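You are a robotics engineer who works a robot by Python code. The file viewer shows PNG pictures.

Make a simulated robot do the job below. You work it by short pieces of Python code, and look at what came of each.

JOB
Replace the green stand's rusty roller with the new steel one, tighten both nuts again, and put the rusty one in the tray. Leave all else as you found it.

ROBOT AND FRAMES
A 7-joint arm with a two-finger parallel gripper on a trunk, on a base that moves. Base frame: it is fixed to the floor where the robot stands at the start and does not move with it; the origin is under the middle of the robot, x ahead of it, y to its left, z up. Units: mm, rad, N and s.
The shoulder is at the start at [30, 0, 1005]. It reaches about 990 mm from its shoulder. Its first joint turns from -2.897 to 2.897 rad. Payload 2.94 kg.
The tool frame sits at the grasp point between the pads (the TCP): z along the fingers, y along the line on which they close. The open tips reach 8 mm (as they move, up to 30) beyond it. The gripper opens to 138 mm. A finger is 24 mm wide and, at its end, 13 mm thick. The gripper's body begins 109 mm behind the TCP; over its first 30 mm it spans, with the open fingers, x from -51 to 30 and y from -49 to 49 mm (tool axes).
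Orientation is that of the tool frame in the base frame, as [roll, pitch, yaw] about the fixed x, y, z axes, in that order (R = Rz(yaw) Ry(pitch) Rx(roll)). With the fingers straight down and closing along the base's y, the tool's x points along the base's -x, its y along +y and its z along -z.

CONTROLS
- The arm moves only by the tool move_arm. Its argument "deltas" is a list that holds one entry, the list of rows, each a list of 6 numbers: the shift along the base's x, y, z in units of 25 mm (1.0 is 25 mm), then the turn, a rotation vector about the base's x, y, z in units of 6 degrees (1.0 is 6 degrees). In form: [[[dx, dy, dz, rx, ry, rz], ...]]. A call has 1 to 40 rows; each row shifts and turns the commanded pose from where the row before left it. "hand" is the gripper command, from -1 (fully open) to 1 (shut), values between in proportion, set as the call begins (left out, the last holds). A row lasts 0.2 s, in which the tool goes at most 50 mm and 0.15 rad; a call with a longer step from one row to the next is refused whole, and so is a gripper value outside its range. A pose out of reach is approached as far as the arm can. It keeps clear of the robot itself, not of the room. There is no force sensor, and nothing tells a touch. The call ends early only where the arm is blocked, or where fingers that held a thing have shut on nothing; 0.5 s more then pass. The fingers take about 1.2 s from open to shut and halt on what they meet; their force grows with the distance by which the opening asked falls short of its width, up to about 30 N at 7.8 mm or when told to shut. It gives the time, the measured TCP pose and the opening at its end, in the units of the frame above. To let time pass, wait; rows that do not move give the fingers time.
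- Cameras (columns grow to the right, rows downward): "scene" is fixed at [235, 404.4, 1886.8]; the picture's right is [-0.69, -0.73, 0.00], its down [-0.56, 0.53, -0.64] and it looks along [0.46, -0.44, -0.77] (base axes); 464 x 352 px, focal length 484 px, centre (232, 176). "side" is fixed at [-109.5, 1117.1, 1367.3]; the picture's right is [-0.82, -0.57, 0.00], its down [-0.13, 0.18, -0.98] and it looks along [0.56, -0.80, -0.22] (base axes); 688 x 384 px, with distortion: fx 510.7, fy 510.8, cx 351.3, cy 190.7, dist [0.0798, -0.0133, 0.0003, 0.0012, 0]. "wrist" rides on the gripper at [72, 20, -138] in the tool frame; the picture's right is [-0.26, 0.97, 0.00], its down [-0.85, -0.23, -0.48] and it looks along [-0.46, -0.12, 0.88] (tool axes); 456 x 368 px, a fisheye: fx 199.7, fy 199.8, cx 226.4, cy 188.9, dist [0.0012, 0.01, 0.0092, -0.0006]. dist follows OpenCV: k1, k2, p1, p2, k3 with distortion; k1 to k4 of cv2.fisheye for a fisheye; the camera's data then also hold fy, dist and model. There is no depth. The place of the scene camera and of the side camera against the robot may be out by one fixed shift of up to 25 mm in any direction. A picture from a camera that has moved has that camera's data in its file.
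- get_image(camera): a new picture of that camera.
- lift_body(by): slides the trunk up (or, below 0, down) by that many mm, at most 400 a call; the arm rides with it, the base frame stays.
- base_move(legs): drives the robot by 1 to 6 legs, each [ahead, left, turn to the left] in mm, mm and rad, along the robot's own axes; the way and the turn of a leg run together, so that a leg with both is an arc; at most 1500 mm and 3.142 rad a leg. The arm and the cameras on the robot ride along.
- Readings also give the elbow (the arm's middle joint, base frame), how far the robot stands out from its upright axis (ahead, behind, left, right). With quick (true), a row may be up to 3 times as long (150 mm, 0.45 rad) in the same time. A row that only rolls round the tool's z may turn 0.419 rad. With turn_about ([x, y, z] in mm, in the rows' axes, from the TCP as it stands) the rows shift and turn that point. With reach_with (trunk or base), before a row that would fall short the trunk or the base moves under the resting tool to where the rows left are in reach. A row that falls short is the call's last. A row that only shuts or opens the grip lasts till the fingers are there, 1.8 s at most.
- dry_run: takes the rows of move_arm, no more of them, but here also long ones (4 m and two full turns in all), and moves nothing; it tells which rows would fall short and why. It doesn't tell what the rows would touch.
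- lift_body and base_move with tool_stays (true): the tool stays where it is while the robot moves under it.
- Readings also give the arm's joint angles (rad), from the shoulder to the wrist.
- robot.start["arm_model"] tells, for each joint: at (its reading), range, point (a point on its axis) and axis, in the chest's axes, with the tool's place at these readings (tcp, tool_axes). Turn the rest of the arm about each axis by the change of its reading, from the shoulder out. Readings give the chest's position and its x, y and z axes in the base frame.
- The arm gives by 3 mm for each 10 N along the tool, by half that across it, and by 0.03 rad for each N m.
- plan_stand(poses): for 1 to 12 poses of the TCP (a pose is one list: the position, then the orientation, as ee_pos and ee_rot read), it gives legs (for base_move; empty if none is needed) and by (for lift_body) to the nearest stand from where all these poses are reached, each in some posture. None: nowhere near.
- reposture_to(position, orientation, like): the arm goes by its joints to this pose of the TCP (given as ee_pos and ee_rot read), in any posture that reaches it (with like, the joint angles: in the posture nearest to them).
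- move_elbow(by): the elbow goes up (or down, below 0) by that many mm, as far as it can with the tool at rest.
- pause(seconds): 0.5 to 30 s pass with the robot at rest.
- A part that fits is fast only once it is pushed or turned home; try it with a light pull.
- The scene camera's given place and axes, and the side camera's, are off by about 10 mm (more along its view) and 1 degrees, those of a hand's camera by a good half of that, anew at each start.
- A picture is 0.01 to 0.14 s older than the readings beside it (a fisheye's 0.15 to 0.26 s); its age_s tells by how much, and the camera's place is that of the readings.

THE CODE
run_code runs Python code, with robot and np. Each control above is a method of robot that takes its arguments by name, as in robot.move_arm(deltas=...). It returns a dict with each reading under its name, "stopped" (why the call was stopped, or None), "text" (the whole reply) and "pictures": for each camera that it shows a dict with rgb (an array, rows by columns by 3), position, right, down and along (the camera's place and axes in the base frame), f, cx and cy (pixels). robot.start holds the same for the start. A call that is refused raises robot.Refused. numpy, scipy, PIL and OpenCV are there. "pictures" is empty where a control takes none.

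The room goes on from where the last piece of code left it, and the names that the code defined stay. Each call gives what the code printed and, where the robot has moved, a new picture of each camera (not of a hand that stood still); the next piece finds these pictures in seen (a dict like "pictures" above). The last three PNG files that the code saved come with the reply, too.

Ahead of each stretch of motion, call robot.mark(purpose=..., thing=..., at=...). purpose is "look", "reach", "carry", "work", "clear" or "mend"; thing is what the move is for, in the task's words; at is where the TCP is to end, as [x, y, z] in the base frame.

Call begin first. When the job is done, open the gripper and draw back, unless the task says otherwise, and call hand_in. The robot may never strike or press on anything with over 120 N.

Request:
begin()

```text
The code runs in /workdir/runs/start0.
time: 0.0
ee_pos: [432.7, 27.0, 1149.7]
ee_rot: [3.141, 0.001, 3.141]
opening: 138.1
joint angles: [0.192, 0.063, 0.279, 1.442, -0.017, 1.641, 0.086]
elbow: [85.0, -0.7, 1363.9]
trunk travel left (down, up): [-225.0, 228.0]
robot x, y, heading: [-1.4, 2.4, -0.001]
stands out: [483.0, 283.0, 283.0, 283.0]
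chest position: [-0.3, -0.4, 1005.5]
chest axes: [[1.0, 0.0, 0.0], [0.0, 1.0, 0.0], [0.0, 0.0, 1.0]]
at 0 s; pictures: scene, wrist, side
```

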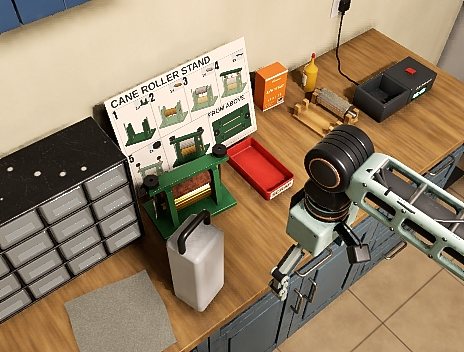

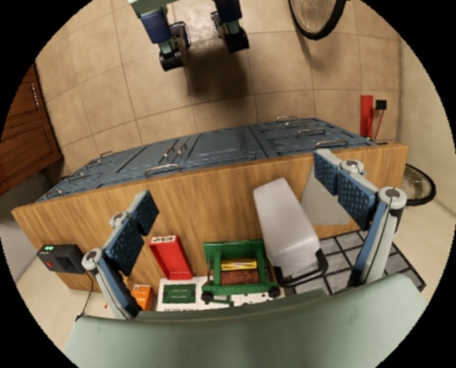

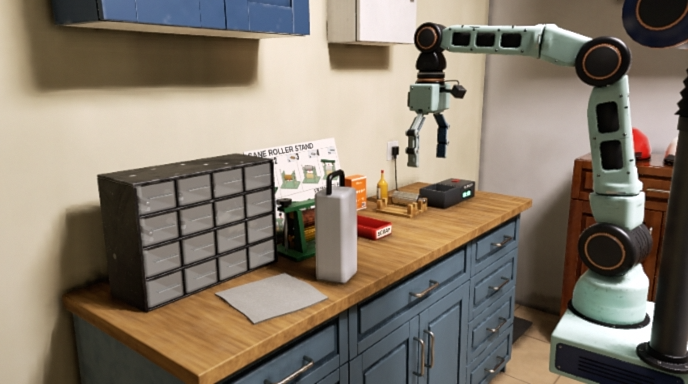

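```python
import numpy as np, cv2, os
from PIL import Image
s=robot.start
print(s.keys())
for k,v in s.items():
    if k not in('pictures','text'): print(k,v)
for c,p in s['pictures'].items():
    print(c,{k:(v if k!='rgb' else v.shape) for k,v in p.items()})
def crop(p,box,sc,name):
    im=Image.fromarray(p['rgb'] if isinstance(p,dict) else p).crop(box)
    im=im.resize((im.width*sc,im.height*sc),Image.BICUBIC); im.save(name)
P=s['pictures']
crop(P['scene'],(95,25,305,255),5,'a.png')
crop(P['side'],(230,120,490,300),4,'b.png')
crop(P['wrist'],(120,200,340,330),5,'c.png')
print(os.getcwd(),os.listdir('.'))
```

```text
dict_keys(['stopped', 'text', 'time', 'ee_pos', 'ee_rot', 'opening', 'joint angles', 'elbow', 'trunk travel left (down, up)', 'robot x, y, heading', 'stands out', 'chest position', 'chest axes', 'pictures', 'arm_model'])
stopped None
time 0.0
ee_pos [432.7, 27.0, 1149.7]
ee_rot [3.141, 0.001, 3.141]
opening 138.1
joint angles [0.192, 0.063, 0.279, 1.442, -0.017, 1.641, 0.086]
elbow [85.0, -0.7, 1363.9]
trunk travel left (down, up) [-225.0, 228.0]
robot x, y, heading [-1.4, 2.4, -0.001]
stands out [483.0, 283.0, 283.0, 283.0]
chest position [-0.3, -0.4, 1005.5]
chest axes [[1.0, 0.0, 0.0], [0.0, 1.0, 0.0], [0.0, 0.0, 1.0]]
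arm_model {'at': [0.19216, 0.06231, 0.27873, 1.44129, -0.01728, 1.64026, 0.08482], 'range': [[-2.86234, 2.86234], [-1.46608, 2.05949], [-2.56563, 2.56563], [0.03491, 2.56563], [-2.86234, 2.86234], [-2.00713, 2.00713], [-3.00197, 3.00197]], 'point': [[30.0, 0.0, -140.0], [30.0, 0.0, 0.0], [36.6, -1.3, 107.8], [86.0, -1.3, 357.2], [195.1, 7.4, 399.1], [431.6, 27.5, 415.6], [431.6, 27.5, 345.6]], 'axis': [[0.0, 0.0, -1.0], [0.1909, 0.9816, 0.0], [0.0612, -0.0119, 0.9981], [-0.0859, 0.9962, 0.0171], [0.994, 0.0845, 0.0694], [-0.0847, 0.9964, -0.0001], [-0.0001, -0.0001, -1.0]], 'slides': [False, False, False, False, False, False, False], 'tcp': [431.6, 27.5, 143.6], 'tool_axes': [[-1.0, -0.0001, 0.0001], [-0.0001, 1.0, -0.0001], [-0.0001, -0.0001, -1.0]]}
scene {'position': array([ 235. ,  404.4, 1886.8]), 'right': array([-0.6884, -0.7253,  0.    ]), 'down': array([-0.5577,  0.5293, -0.6394]), 'along': array([ 0.4638, -0.4402, -0.7688]), 'f': 483.6, 'cx': 232.0, 'cy': 176.0, 'age_s': 0.109, 'rgb': (352, 464, 3)}
wrist {'position': array([ 359.3,   46.4, 1288.2]), 'right': array([ 0.2626,  0.9649, -0.001 ]), 'down': array([ 0.8485, -0.2304,  0.4764]), 'along': array([ 0.4593, -0.1259, -0.8792]), 'f': 199.7, 'cx': 226.4, 'cy': 188.9, 'fy': 199.8, 'dist': array([ 0.0012,  0.01  ,  0.0092, -0.0006]), 'model': 'fisheye', 'age_s': 0.219, 'rgb': (368, 456, 3)}
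side {'position': array([-109.5, 1117.1, 1367.3]), 'right': array([-0.8211, -0.5708,  0.    ]), 'down': array([-0.1264,  0.1818, -0.9752]), 'along': array([ 0.5567, -0.8007, -0.2215]), 'f': 510.7, 'cx': 351.3, 'cy': 190.7, 'fy': 510.8, 'dist': array([ 0.0798, -0.0133,  0.0003,  0.0012,  0.    ]), 'model': 'radial', 'age_s': 0.104, 'rgb': (384, 688, 3)}
/workdir/runs/start0 ['now.json', '.link', '.new', 'a.png', '.mark', 'c.png', '.shown', 'printed.txt', 'pics', 'b.png']
at 0 s; pictures: a.png, b.png, c.png
```

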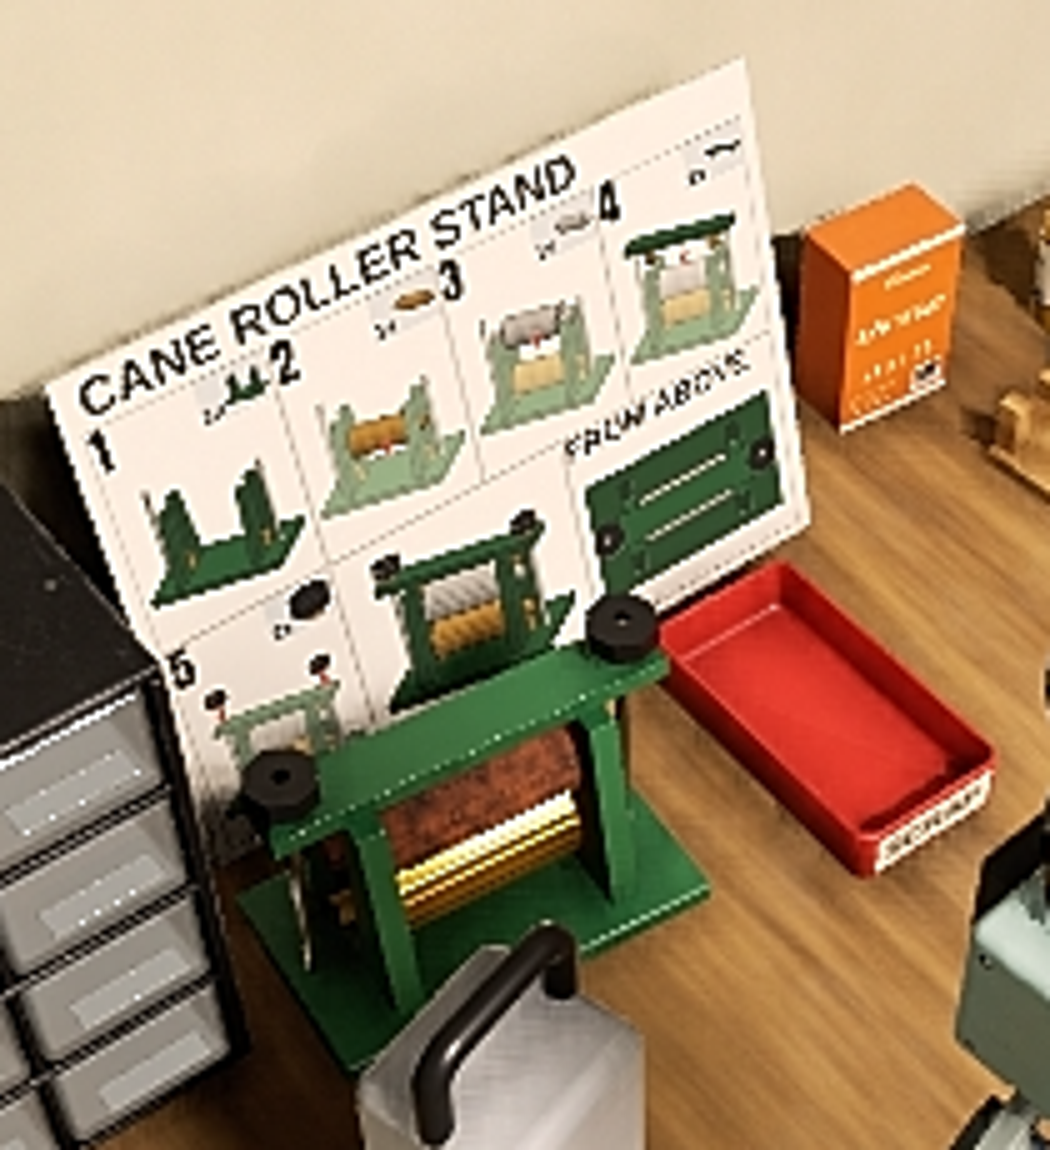

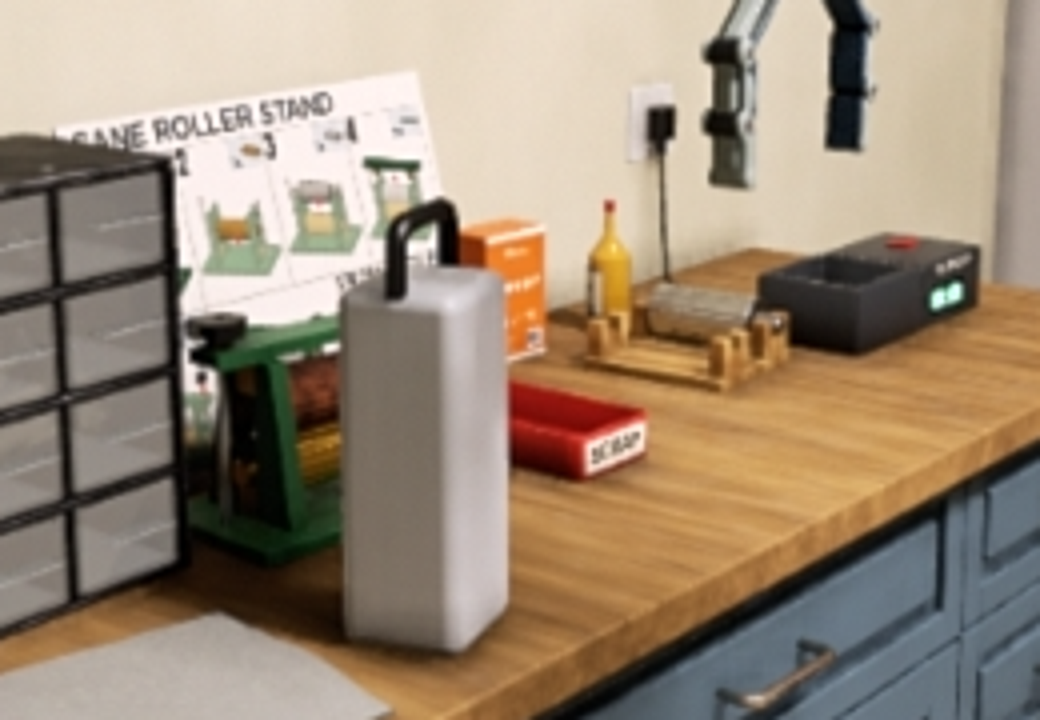

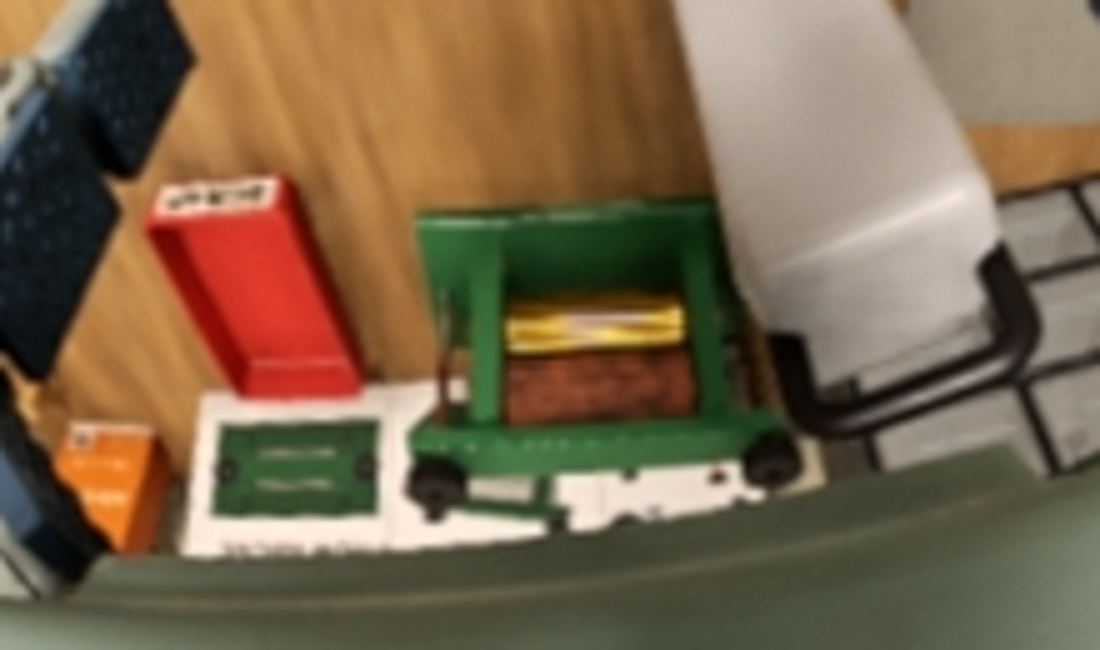

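```python
from scipy.spatial.transform import Rotation as Rot
from scipy.optimize import least_squares
from PIL import ImageDraw
def K(p): return np.array([[p['f'],0,p['cx']],[0,p.get('fy',p['f']),p['cy']],[0,0,1.]])
def Rc(p): return np.array([p['right'],p['down'],p['along']])
def ray(p,uv):
    uv=np.array(uv,float).reshape(1,1,2)
    m=p.get('model')
    if m=='fisheye':
        x=(uv[0,0,0]-p['cx'])/p['f']; y=(uv[0,0,1]-p['cy'])/p['fy']; td=np.hypot(x,y); t=td; k=p['dist']
        for i in range(20):
            t=t-(t*(1+k[0]*t**2+k[1]*t**4+k[2]*t**6+k[3]*t**8)-td)/(1+3*k[0]*t**2+5*k[1]*t**4+7*k[2]*t**6+9*k[3]*t**8)
        d=np.array([x/max(td,1e-9)*np.sin(t),y/max(td,1e-9)*np.sin(t),np.cos(t)])
    else:
        n=cv2.undistortPoints(uv,K(p),np.array(p.get('dist',np.zeros(5)),float))[0,0]; d=np.array([n[0],n[1],1])
    d=Rc(p).T@d
    return np.array(p['position'],float),d/np.linalg.norm(d)
def proj(p,X):
    X=np.atleast_2d(np.array(X,float)); c=(X-p['position'])@Rc(p).T
    if p.get('model')=='fisheye':
        r=np.hypot(c[:,0],c[:,1]); t=np.arctan2(r,c[:,2]); k=p['dist']
        td=t*(1+k[0]*t**2+k[1]*t**4+k[2]*t**6+k[3]*t**8)
        o=np.c_[p['cx']+p['f']*td*c[:,0]/r,p['cy']+p['fy']*td*c[:,1]/r]
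    else:
        o=cv2.projectPoints(c,np.zeros(3),np.zeros(3),K(p),np.array(p.get('dist',np.zeros(5)),float))[0][:,0]
    return o if len(o)>1 else o[0]
def onz(p,uv,z):
    o,d=ray(p,uv); return o+d*(z-o[2])/d[2]
def tri(obs):
    A=np.zeros((3,3));b=np.zeros(3);rs=[ray(p,uv) for p,uv in obs]
    for o,d in rs:
        M=np.eye(3)-np.outer(d,d);A+=M;b+=M@o
    X=np.linalg.solve(A,b)
    return X.round(1),[round(float(np.linalg.norm(np.cross(X-o,d))),1) for o,d in rs]
def avg(cam,n=6):
    ps=[robot.get_image(camera=cam)['pictures'][cam] for i in range(n)]
    p=dict(ps[-1]); p['rgb']=np.mean([q['rgb'].astype(float) for q in ps],0).round().astype(np.uint8); return p
def zoom(p,box,sc,name,step=10,pts=None,gamma=1.0,lines=None):
    a=p['rgb']
    if gamma!=1: a=(255*(a/255.)**gamma).astype(np.uint8)
    im=Image.fromarray(a).crop(box); im=im.resize((im.width*sc,im.height*sc),Image.BICUBIC)
    d=ImageDraw.Draw(im)
    T=lambda u,v:((u-box[0]+.5)*sc,(v-box[1]+.5)*sc)
    for u in range((box[0]//step+1)*step,box[2],step):
        x=T(u,0)[0]; d.line([x,0,x,8],fill='cyan'); d.text((x+2,8),str(u),fill='cyan')
        for v in range((box[1]//step+1)*step,box[3],step):
            y=T(0,v)[1]; d.point([(x,y),(x+1,y),(x,y+1),(x-1,y),(x,y-1)],fill='cyan')
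    for v in range((box[1]//step+1)*step,box[3],step):
        y=T(0,v)[1]; d.line([0,y,8,y],fill='cyan'); d.text((10,y-5),str(v),fill='cyan')
    if pts is not None:
        for u,v in np.atleast_2d(proj(p,pts)):
            x,y=T(u,v); d.ellipse([x-2,y-2,x+2,y+2],outline='magenta')
    if lines is not None:
        for L in lines:
            d.line([T(u,v) for u,v in proj(p,L)],fill='magenta')
    im.save(name)
S0=avg('scene');D0=avg('side');W0=avg('wrist')
print(np.abs(S0['rgb'].astype(int)-P['scene']['rgb']).mean())
zoom(S0,(130,130,250,250),9,'a.png',gamma=.7)
zoom(D0,(265,185,335,270),12,'b.png',gamma=.7)
zoom(W0,(190,230,300,320),9,'c.png',gamma=.7)
```

```text
0.6315389890282131
at 0 s; pictures: a.png, b.png, c.png
```

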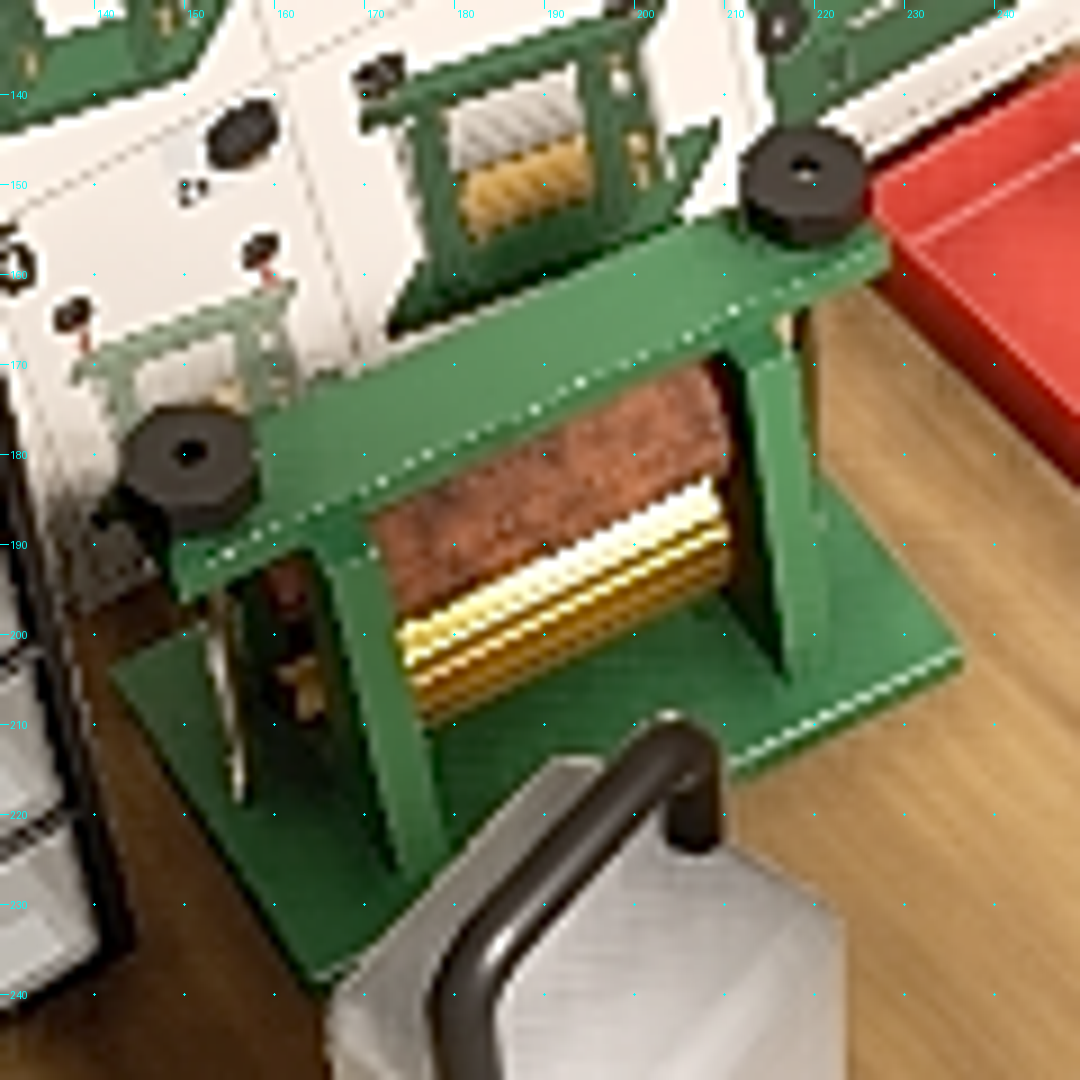

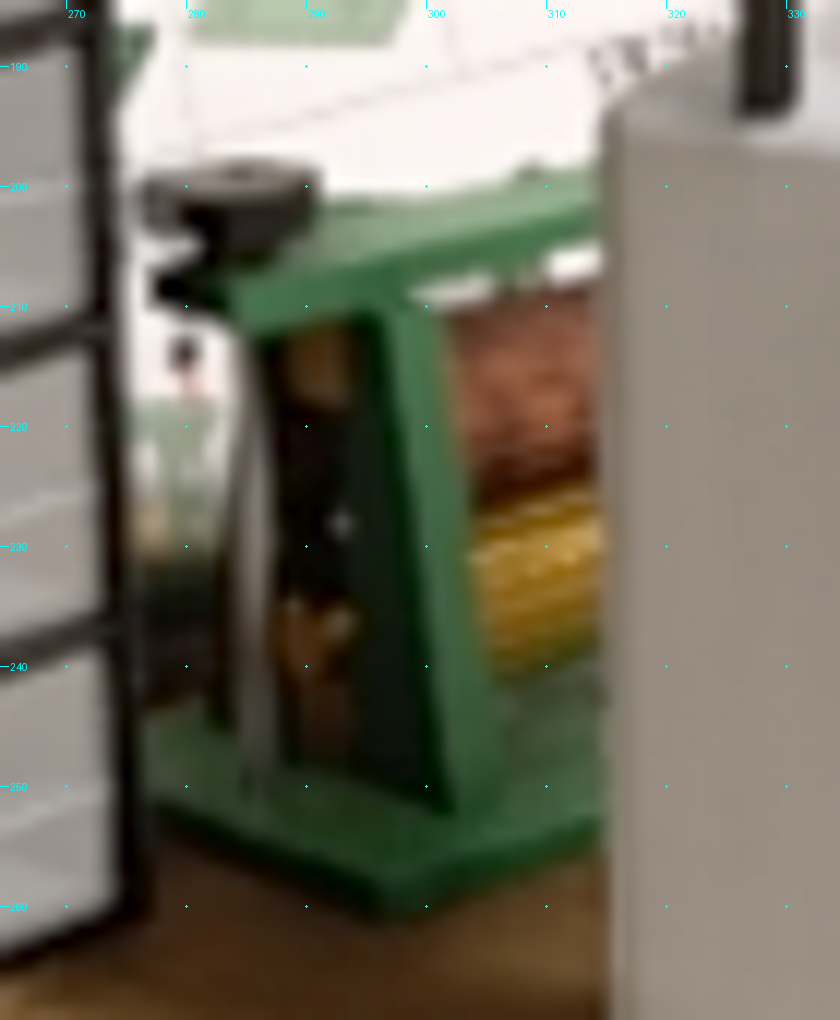

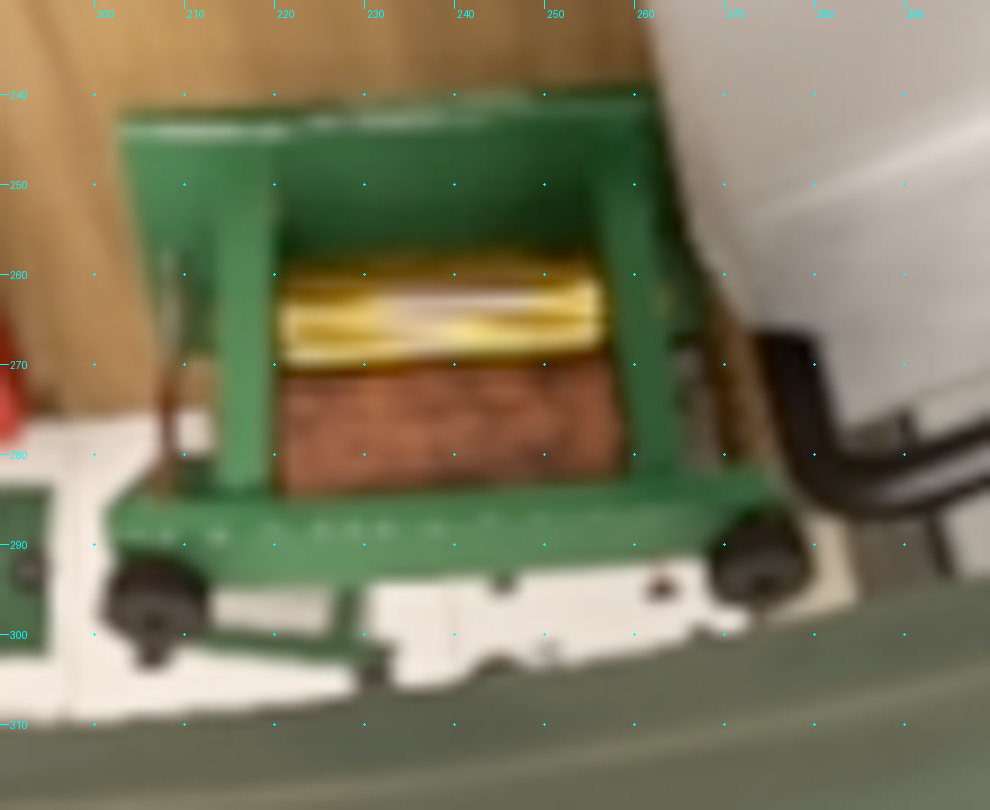

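```python
print('nutL',tri([(S0,(150.7,179.8)),(D0,(284,199)),(W0,(274.3,294.4))]))
print('nutL',tri([(S0,(150.7,179.8)),(D0,(284,199))]),tri([(S0,(150.7,179.8)),(W0,(274.3,294.4))]),tri([(D0,(284,199)),(W0,(274.3,294.4))]))
print('nutR',tri([(S0,(218.9,148.2)),(W0,(206.7,298.7))]))
print('base FR',tri([(S0,(236.4,201.8)),(W0,(202.6,244))]))
print('base FL',tri([(S0,(164.3,238.6)),(D0,(297.5,257.5))]))
print('rod foot L',tri([(S0,(156.3,218.5)),(D0,(285.5,250.5))]))
zoom(S0,(220,45,370,205),7,'a.png',gamma=.8)
zoom(D0,(345,165,450,245),10,'b.png',gamma=.8)
zoom(S0,(100,30,265,180),7,'c.png',step=50,gamma=1.3)
```

```text
nutL (array([ 877.7,   45.4, 1006.3]), [10.1, 8.6, 14.4])
nutL (array([ 876.4,   49.2, 1017.2]), [5.0, 5.0]) (array([907.1,  40.8, 977. ]), [5.7, 5.7]) (array([ 865.5,   47. , 1008. ]), [9.9, 9.9])
nutR (array([ 880.5, -159.9,  967.5]), [1.8, 1.8])
base FR (array([ 828.3, -173.9,  769.4]), [3.9, 3.9])
base FL (array([814.2,  74.2, 860. ]), [9.7, 9.7])
rod foot L (array([876.7,  52.7, 861.9]), [7.8, 7.8])
at 0 s; pictures: a.png, b.png, c.png
```

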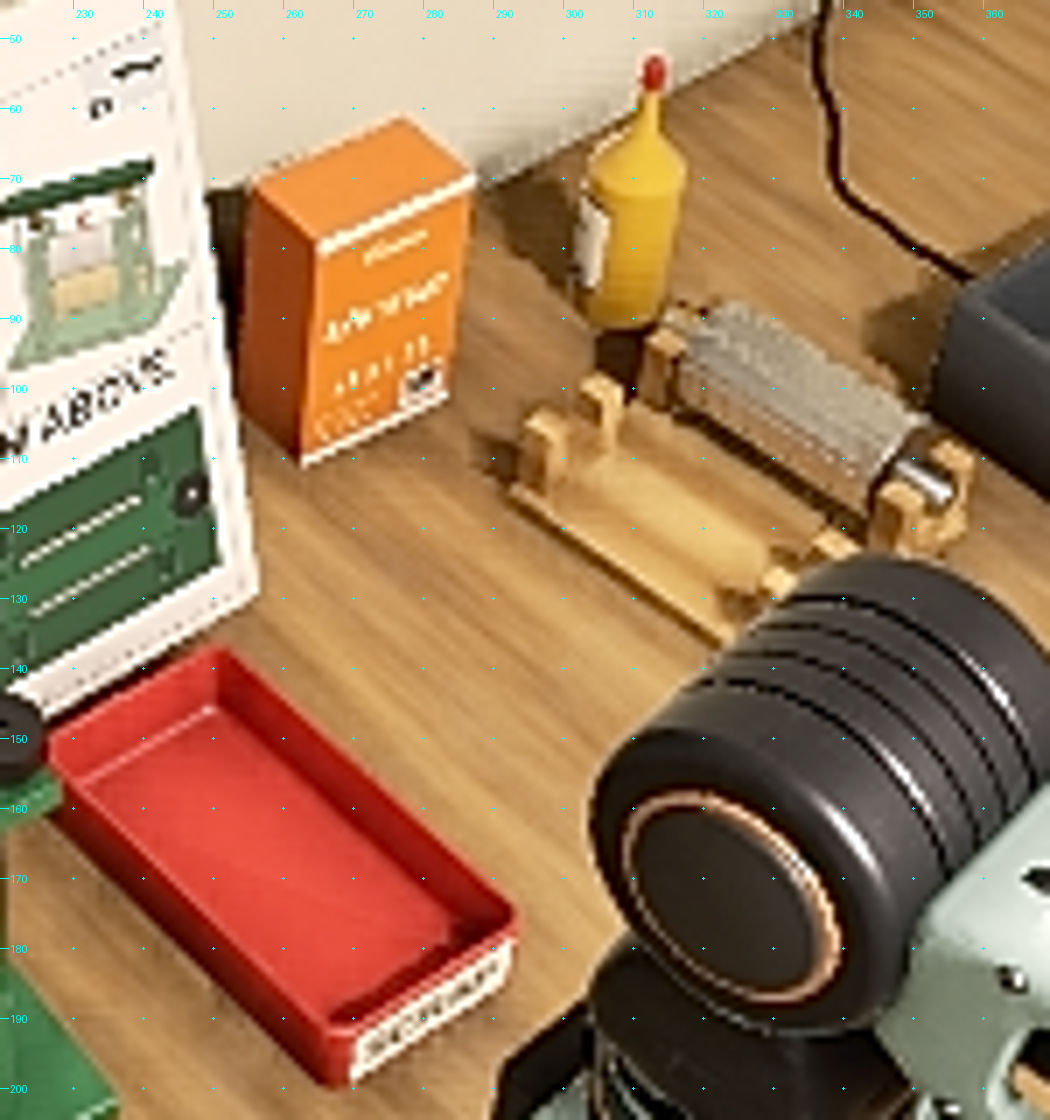

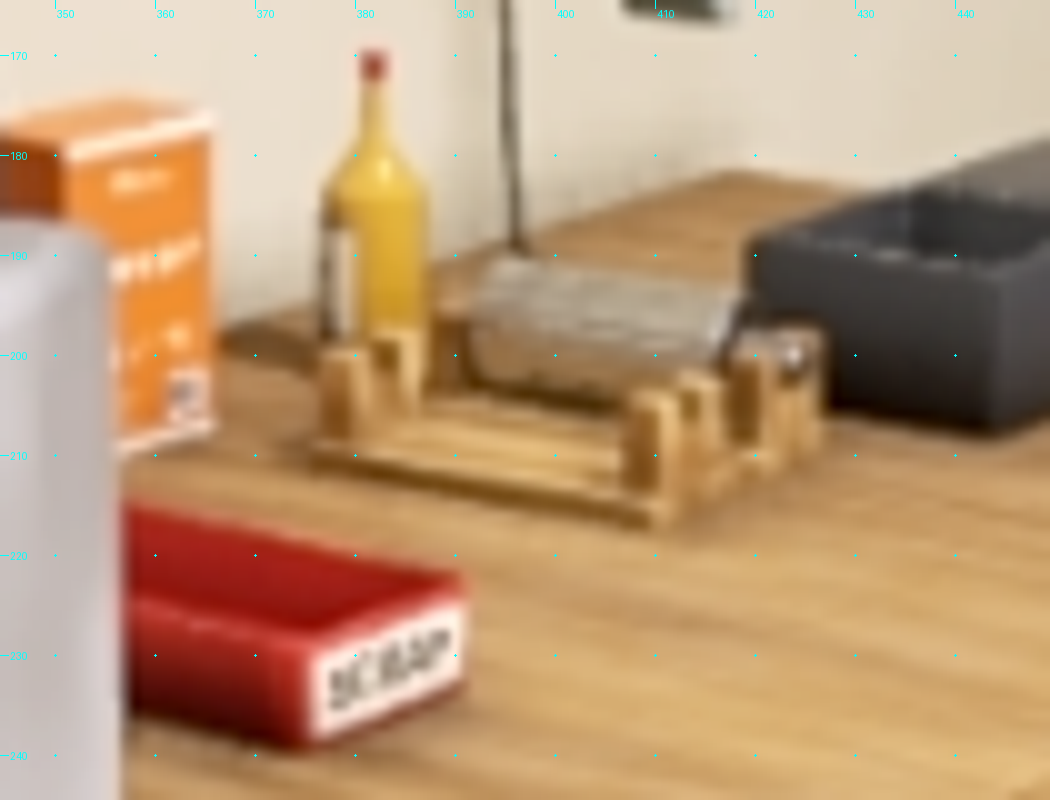

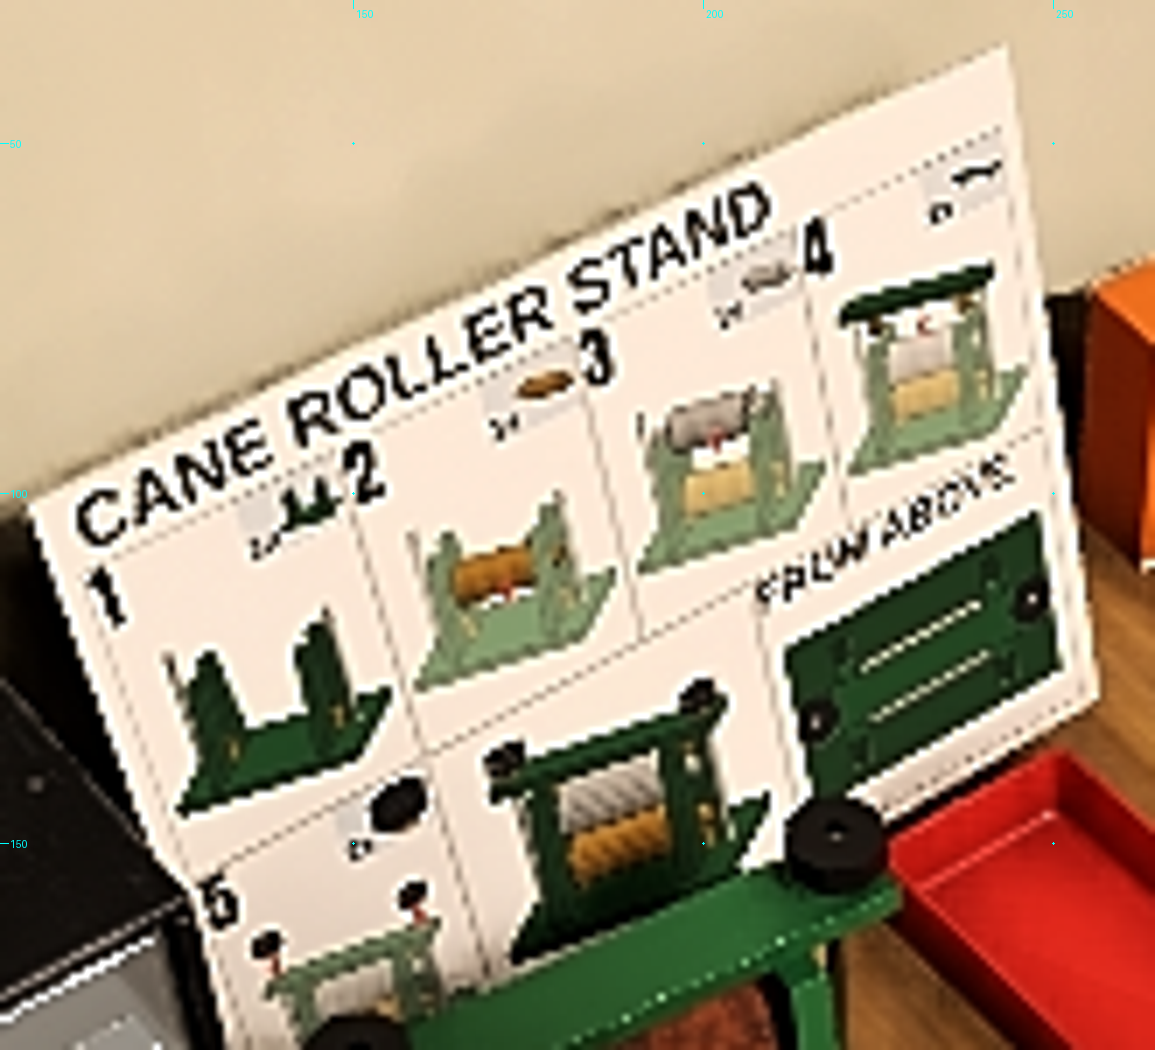

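```python
zoom(S0,(0,100,240,352),5,'a.png',step=20,gamma=.7)
zoom(D0,(50,120,370,384),4,'b.png',step=20,gamma=.7)
zoom(W0,(0,100,456,330),3,'c.png',step=20,gamma=.7)
```

```text
at 0 s; pictures: a.png, b.png, c.png
```

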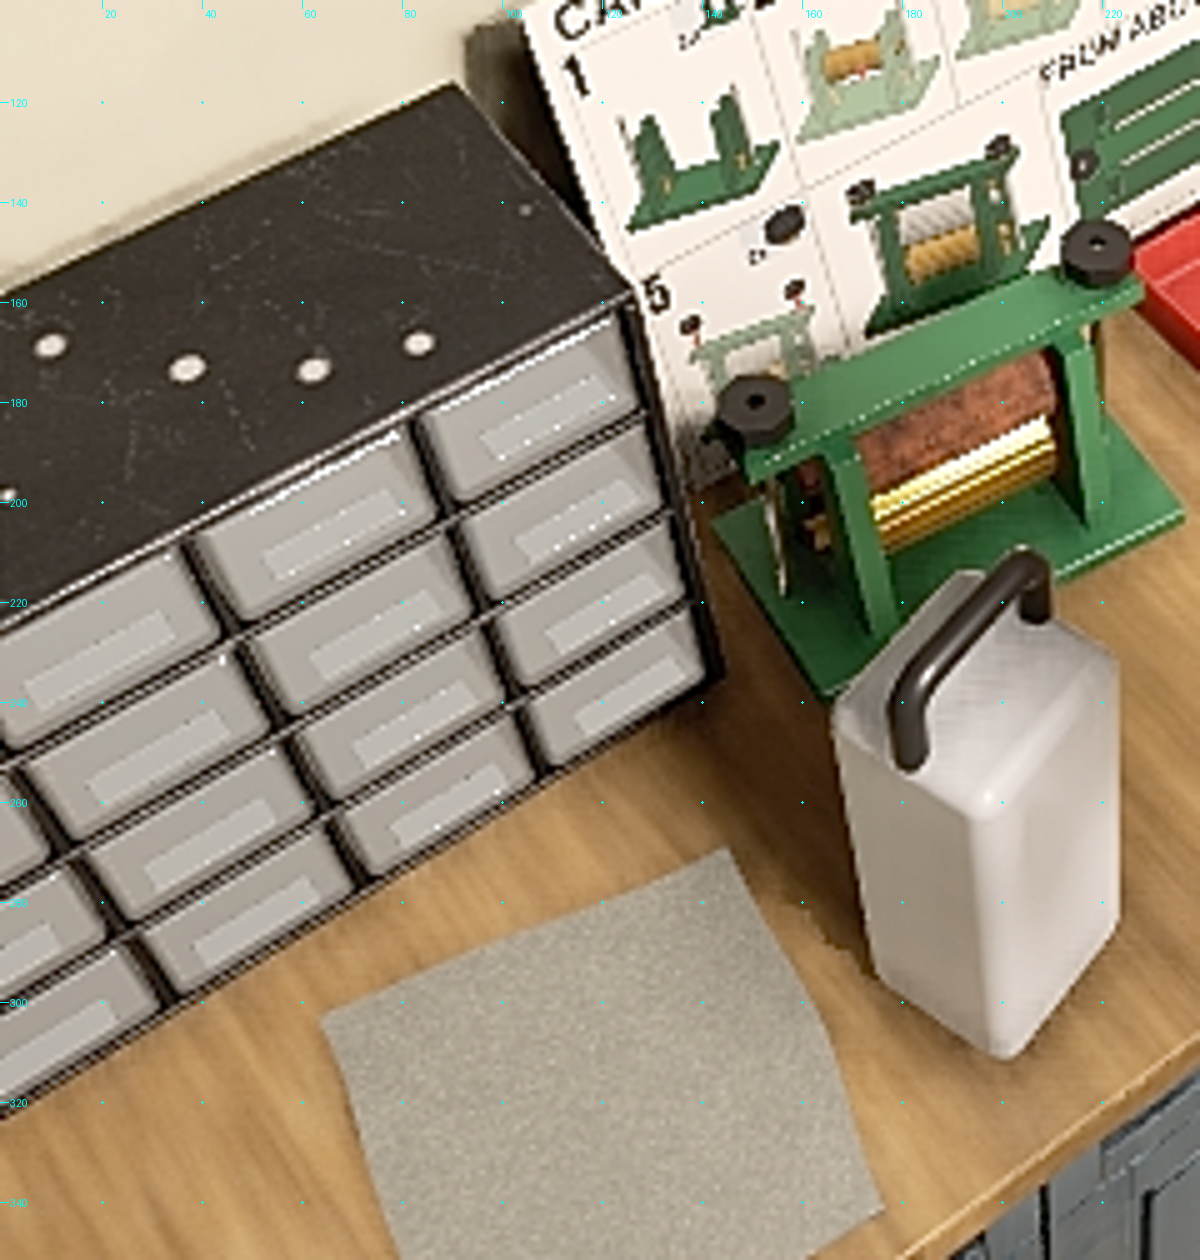

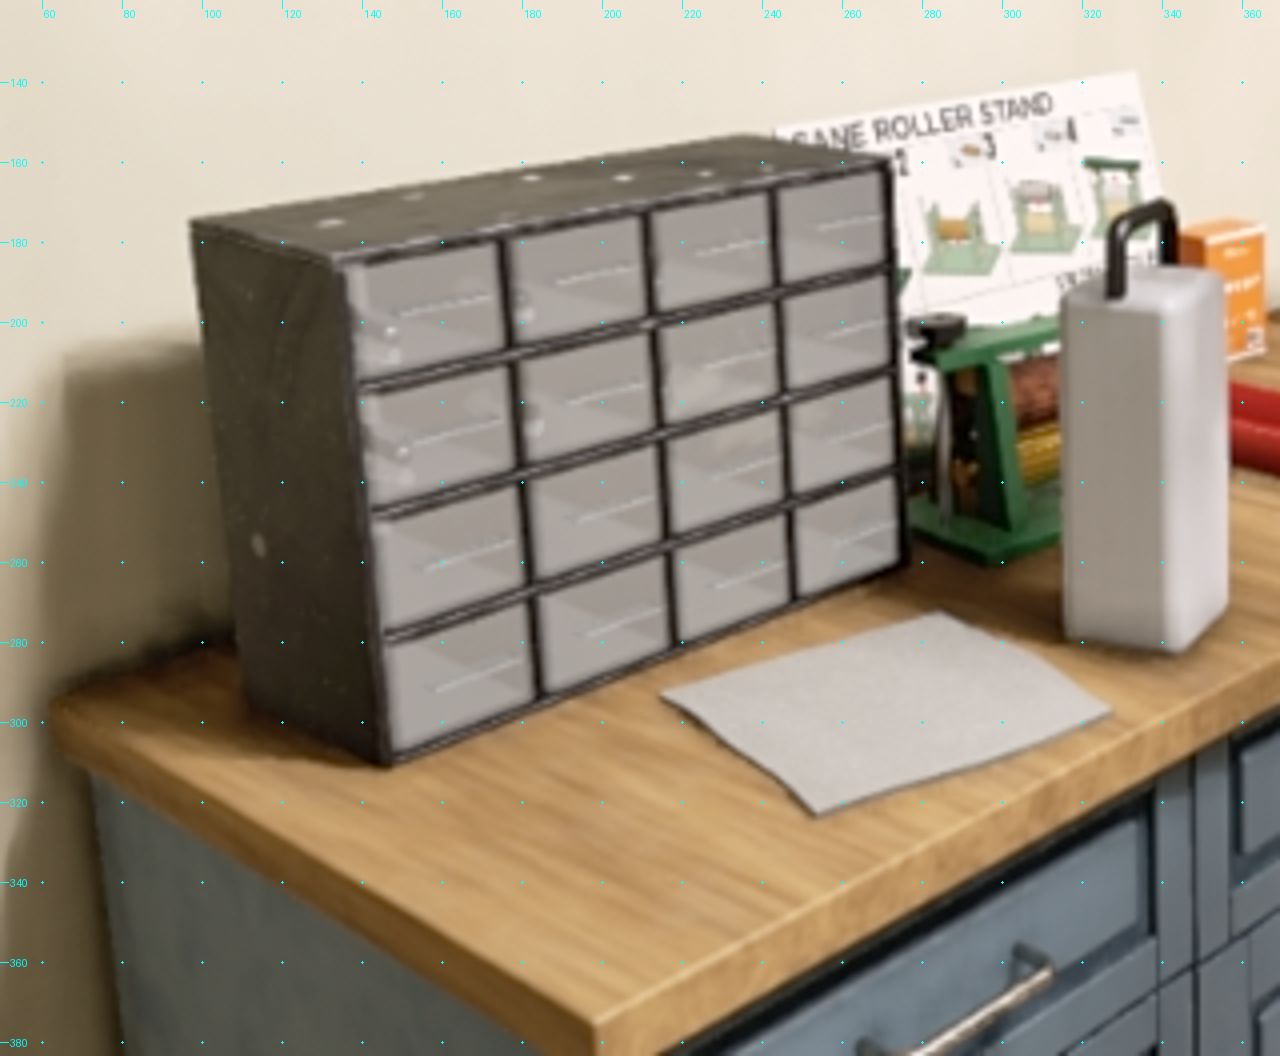

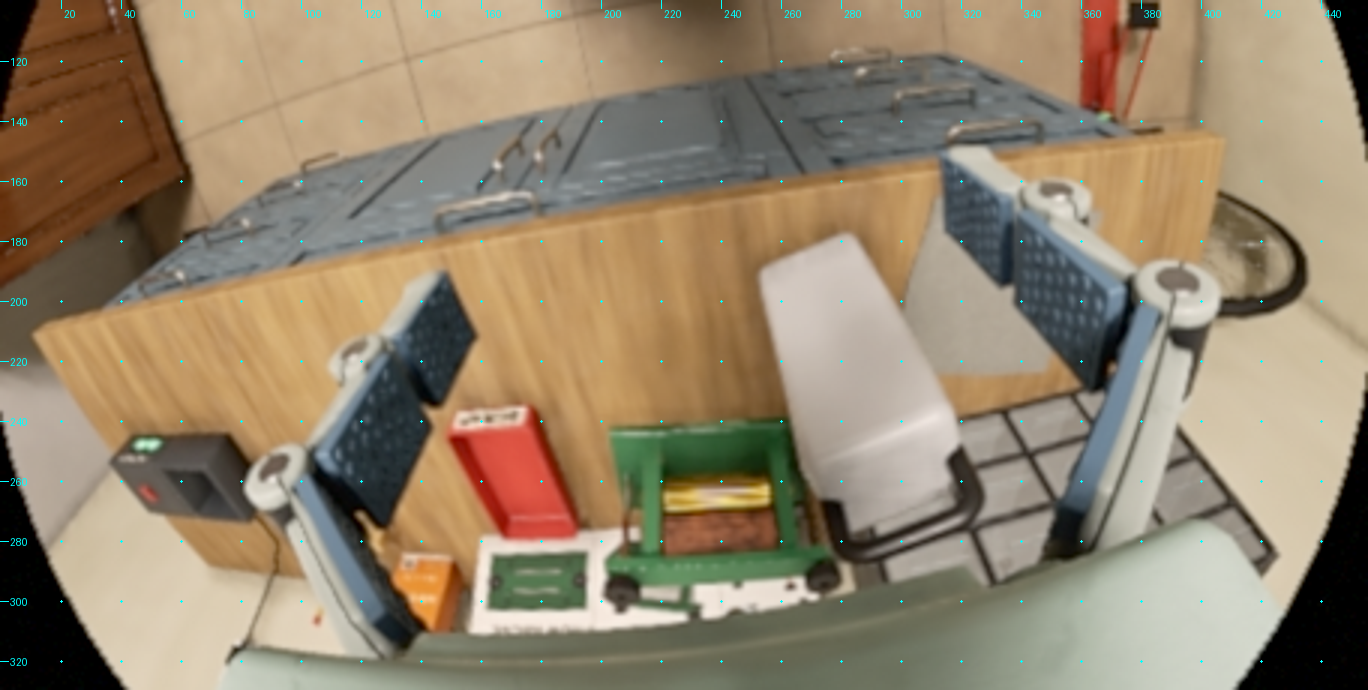

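```python
zoom(S0,(240,10,464,330),4,'a.png',step=20,gamma=.7)
zoom(D0,(340,10,560,384),4,'b.png',step=20,gamma=.7)
zoom(W0,(0,130,230,330),5,'c.png',step=20,gamma=.7)
```

```text
at 0 s; pictures: a.png, b.png, c.png
```

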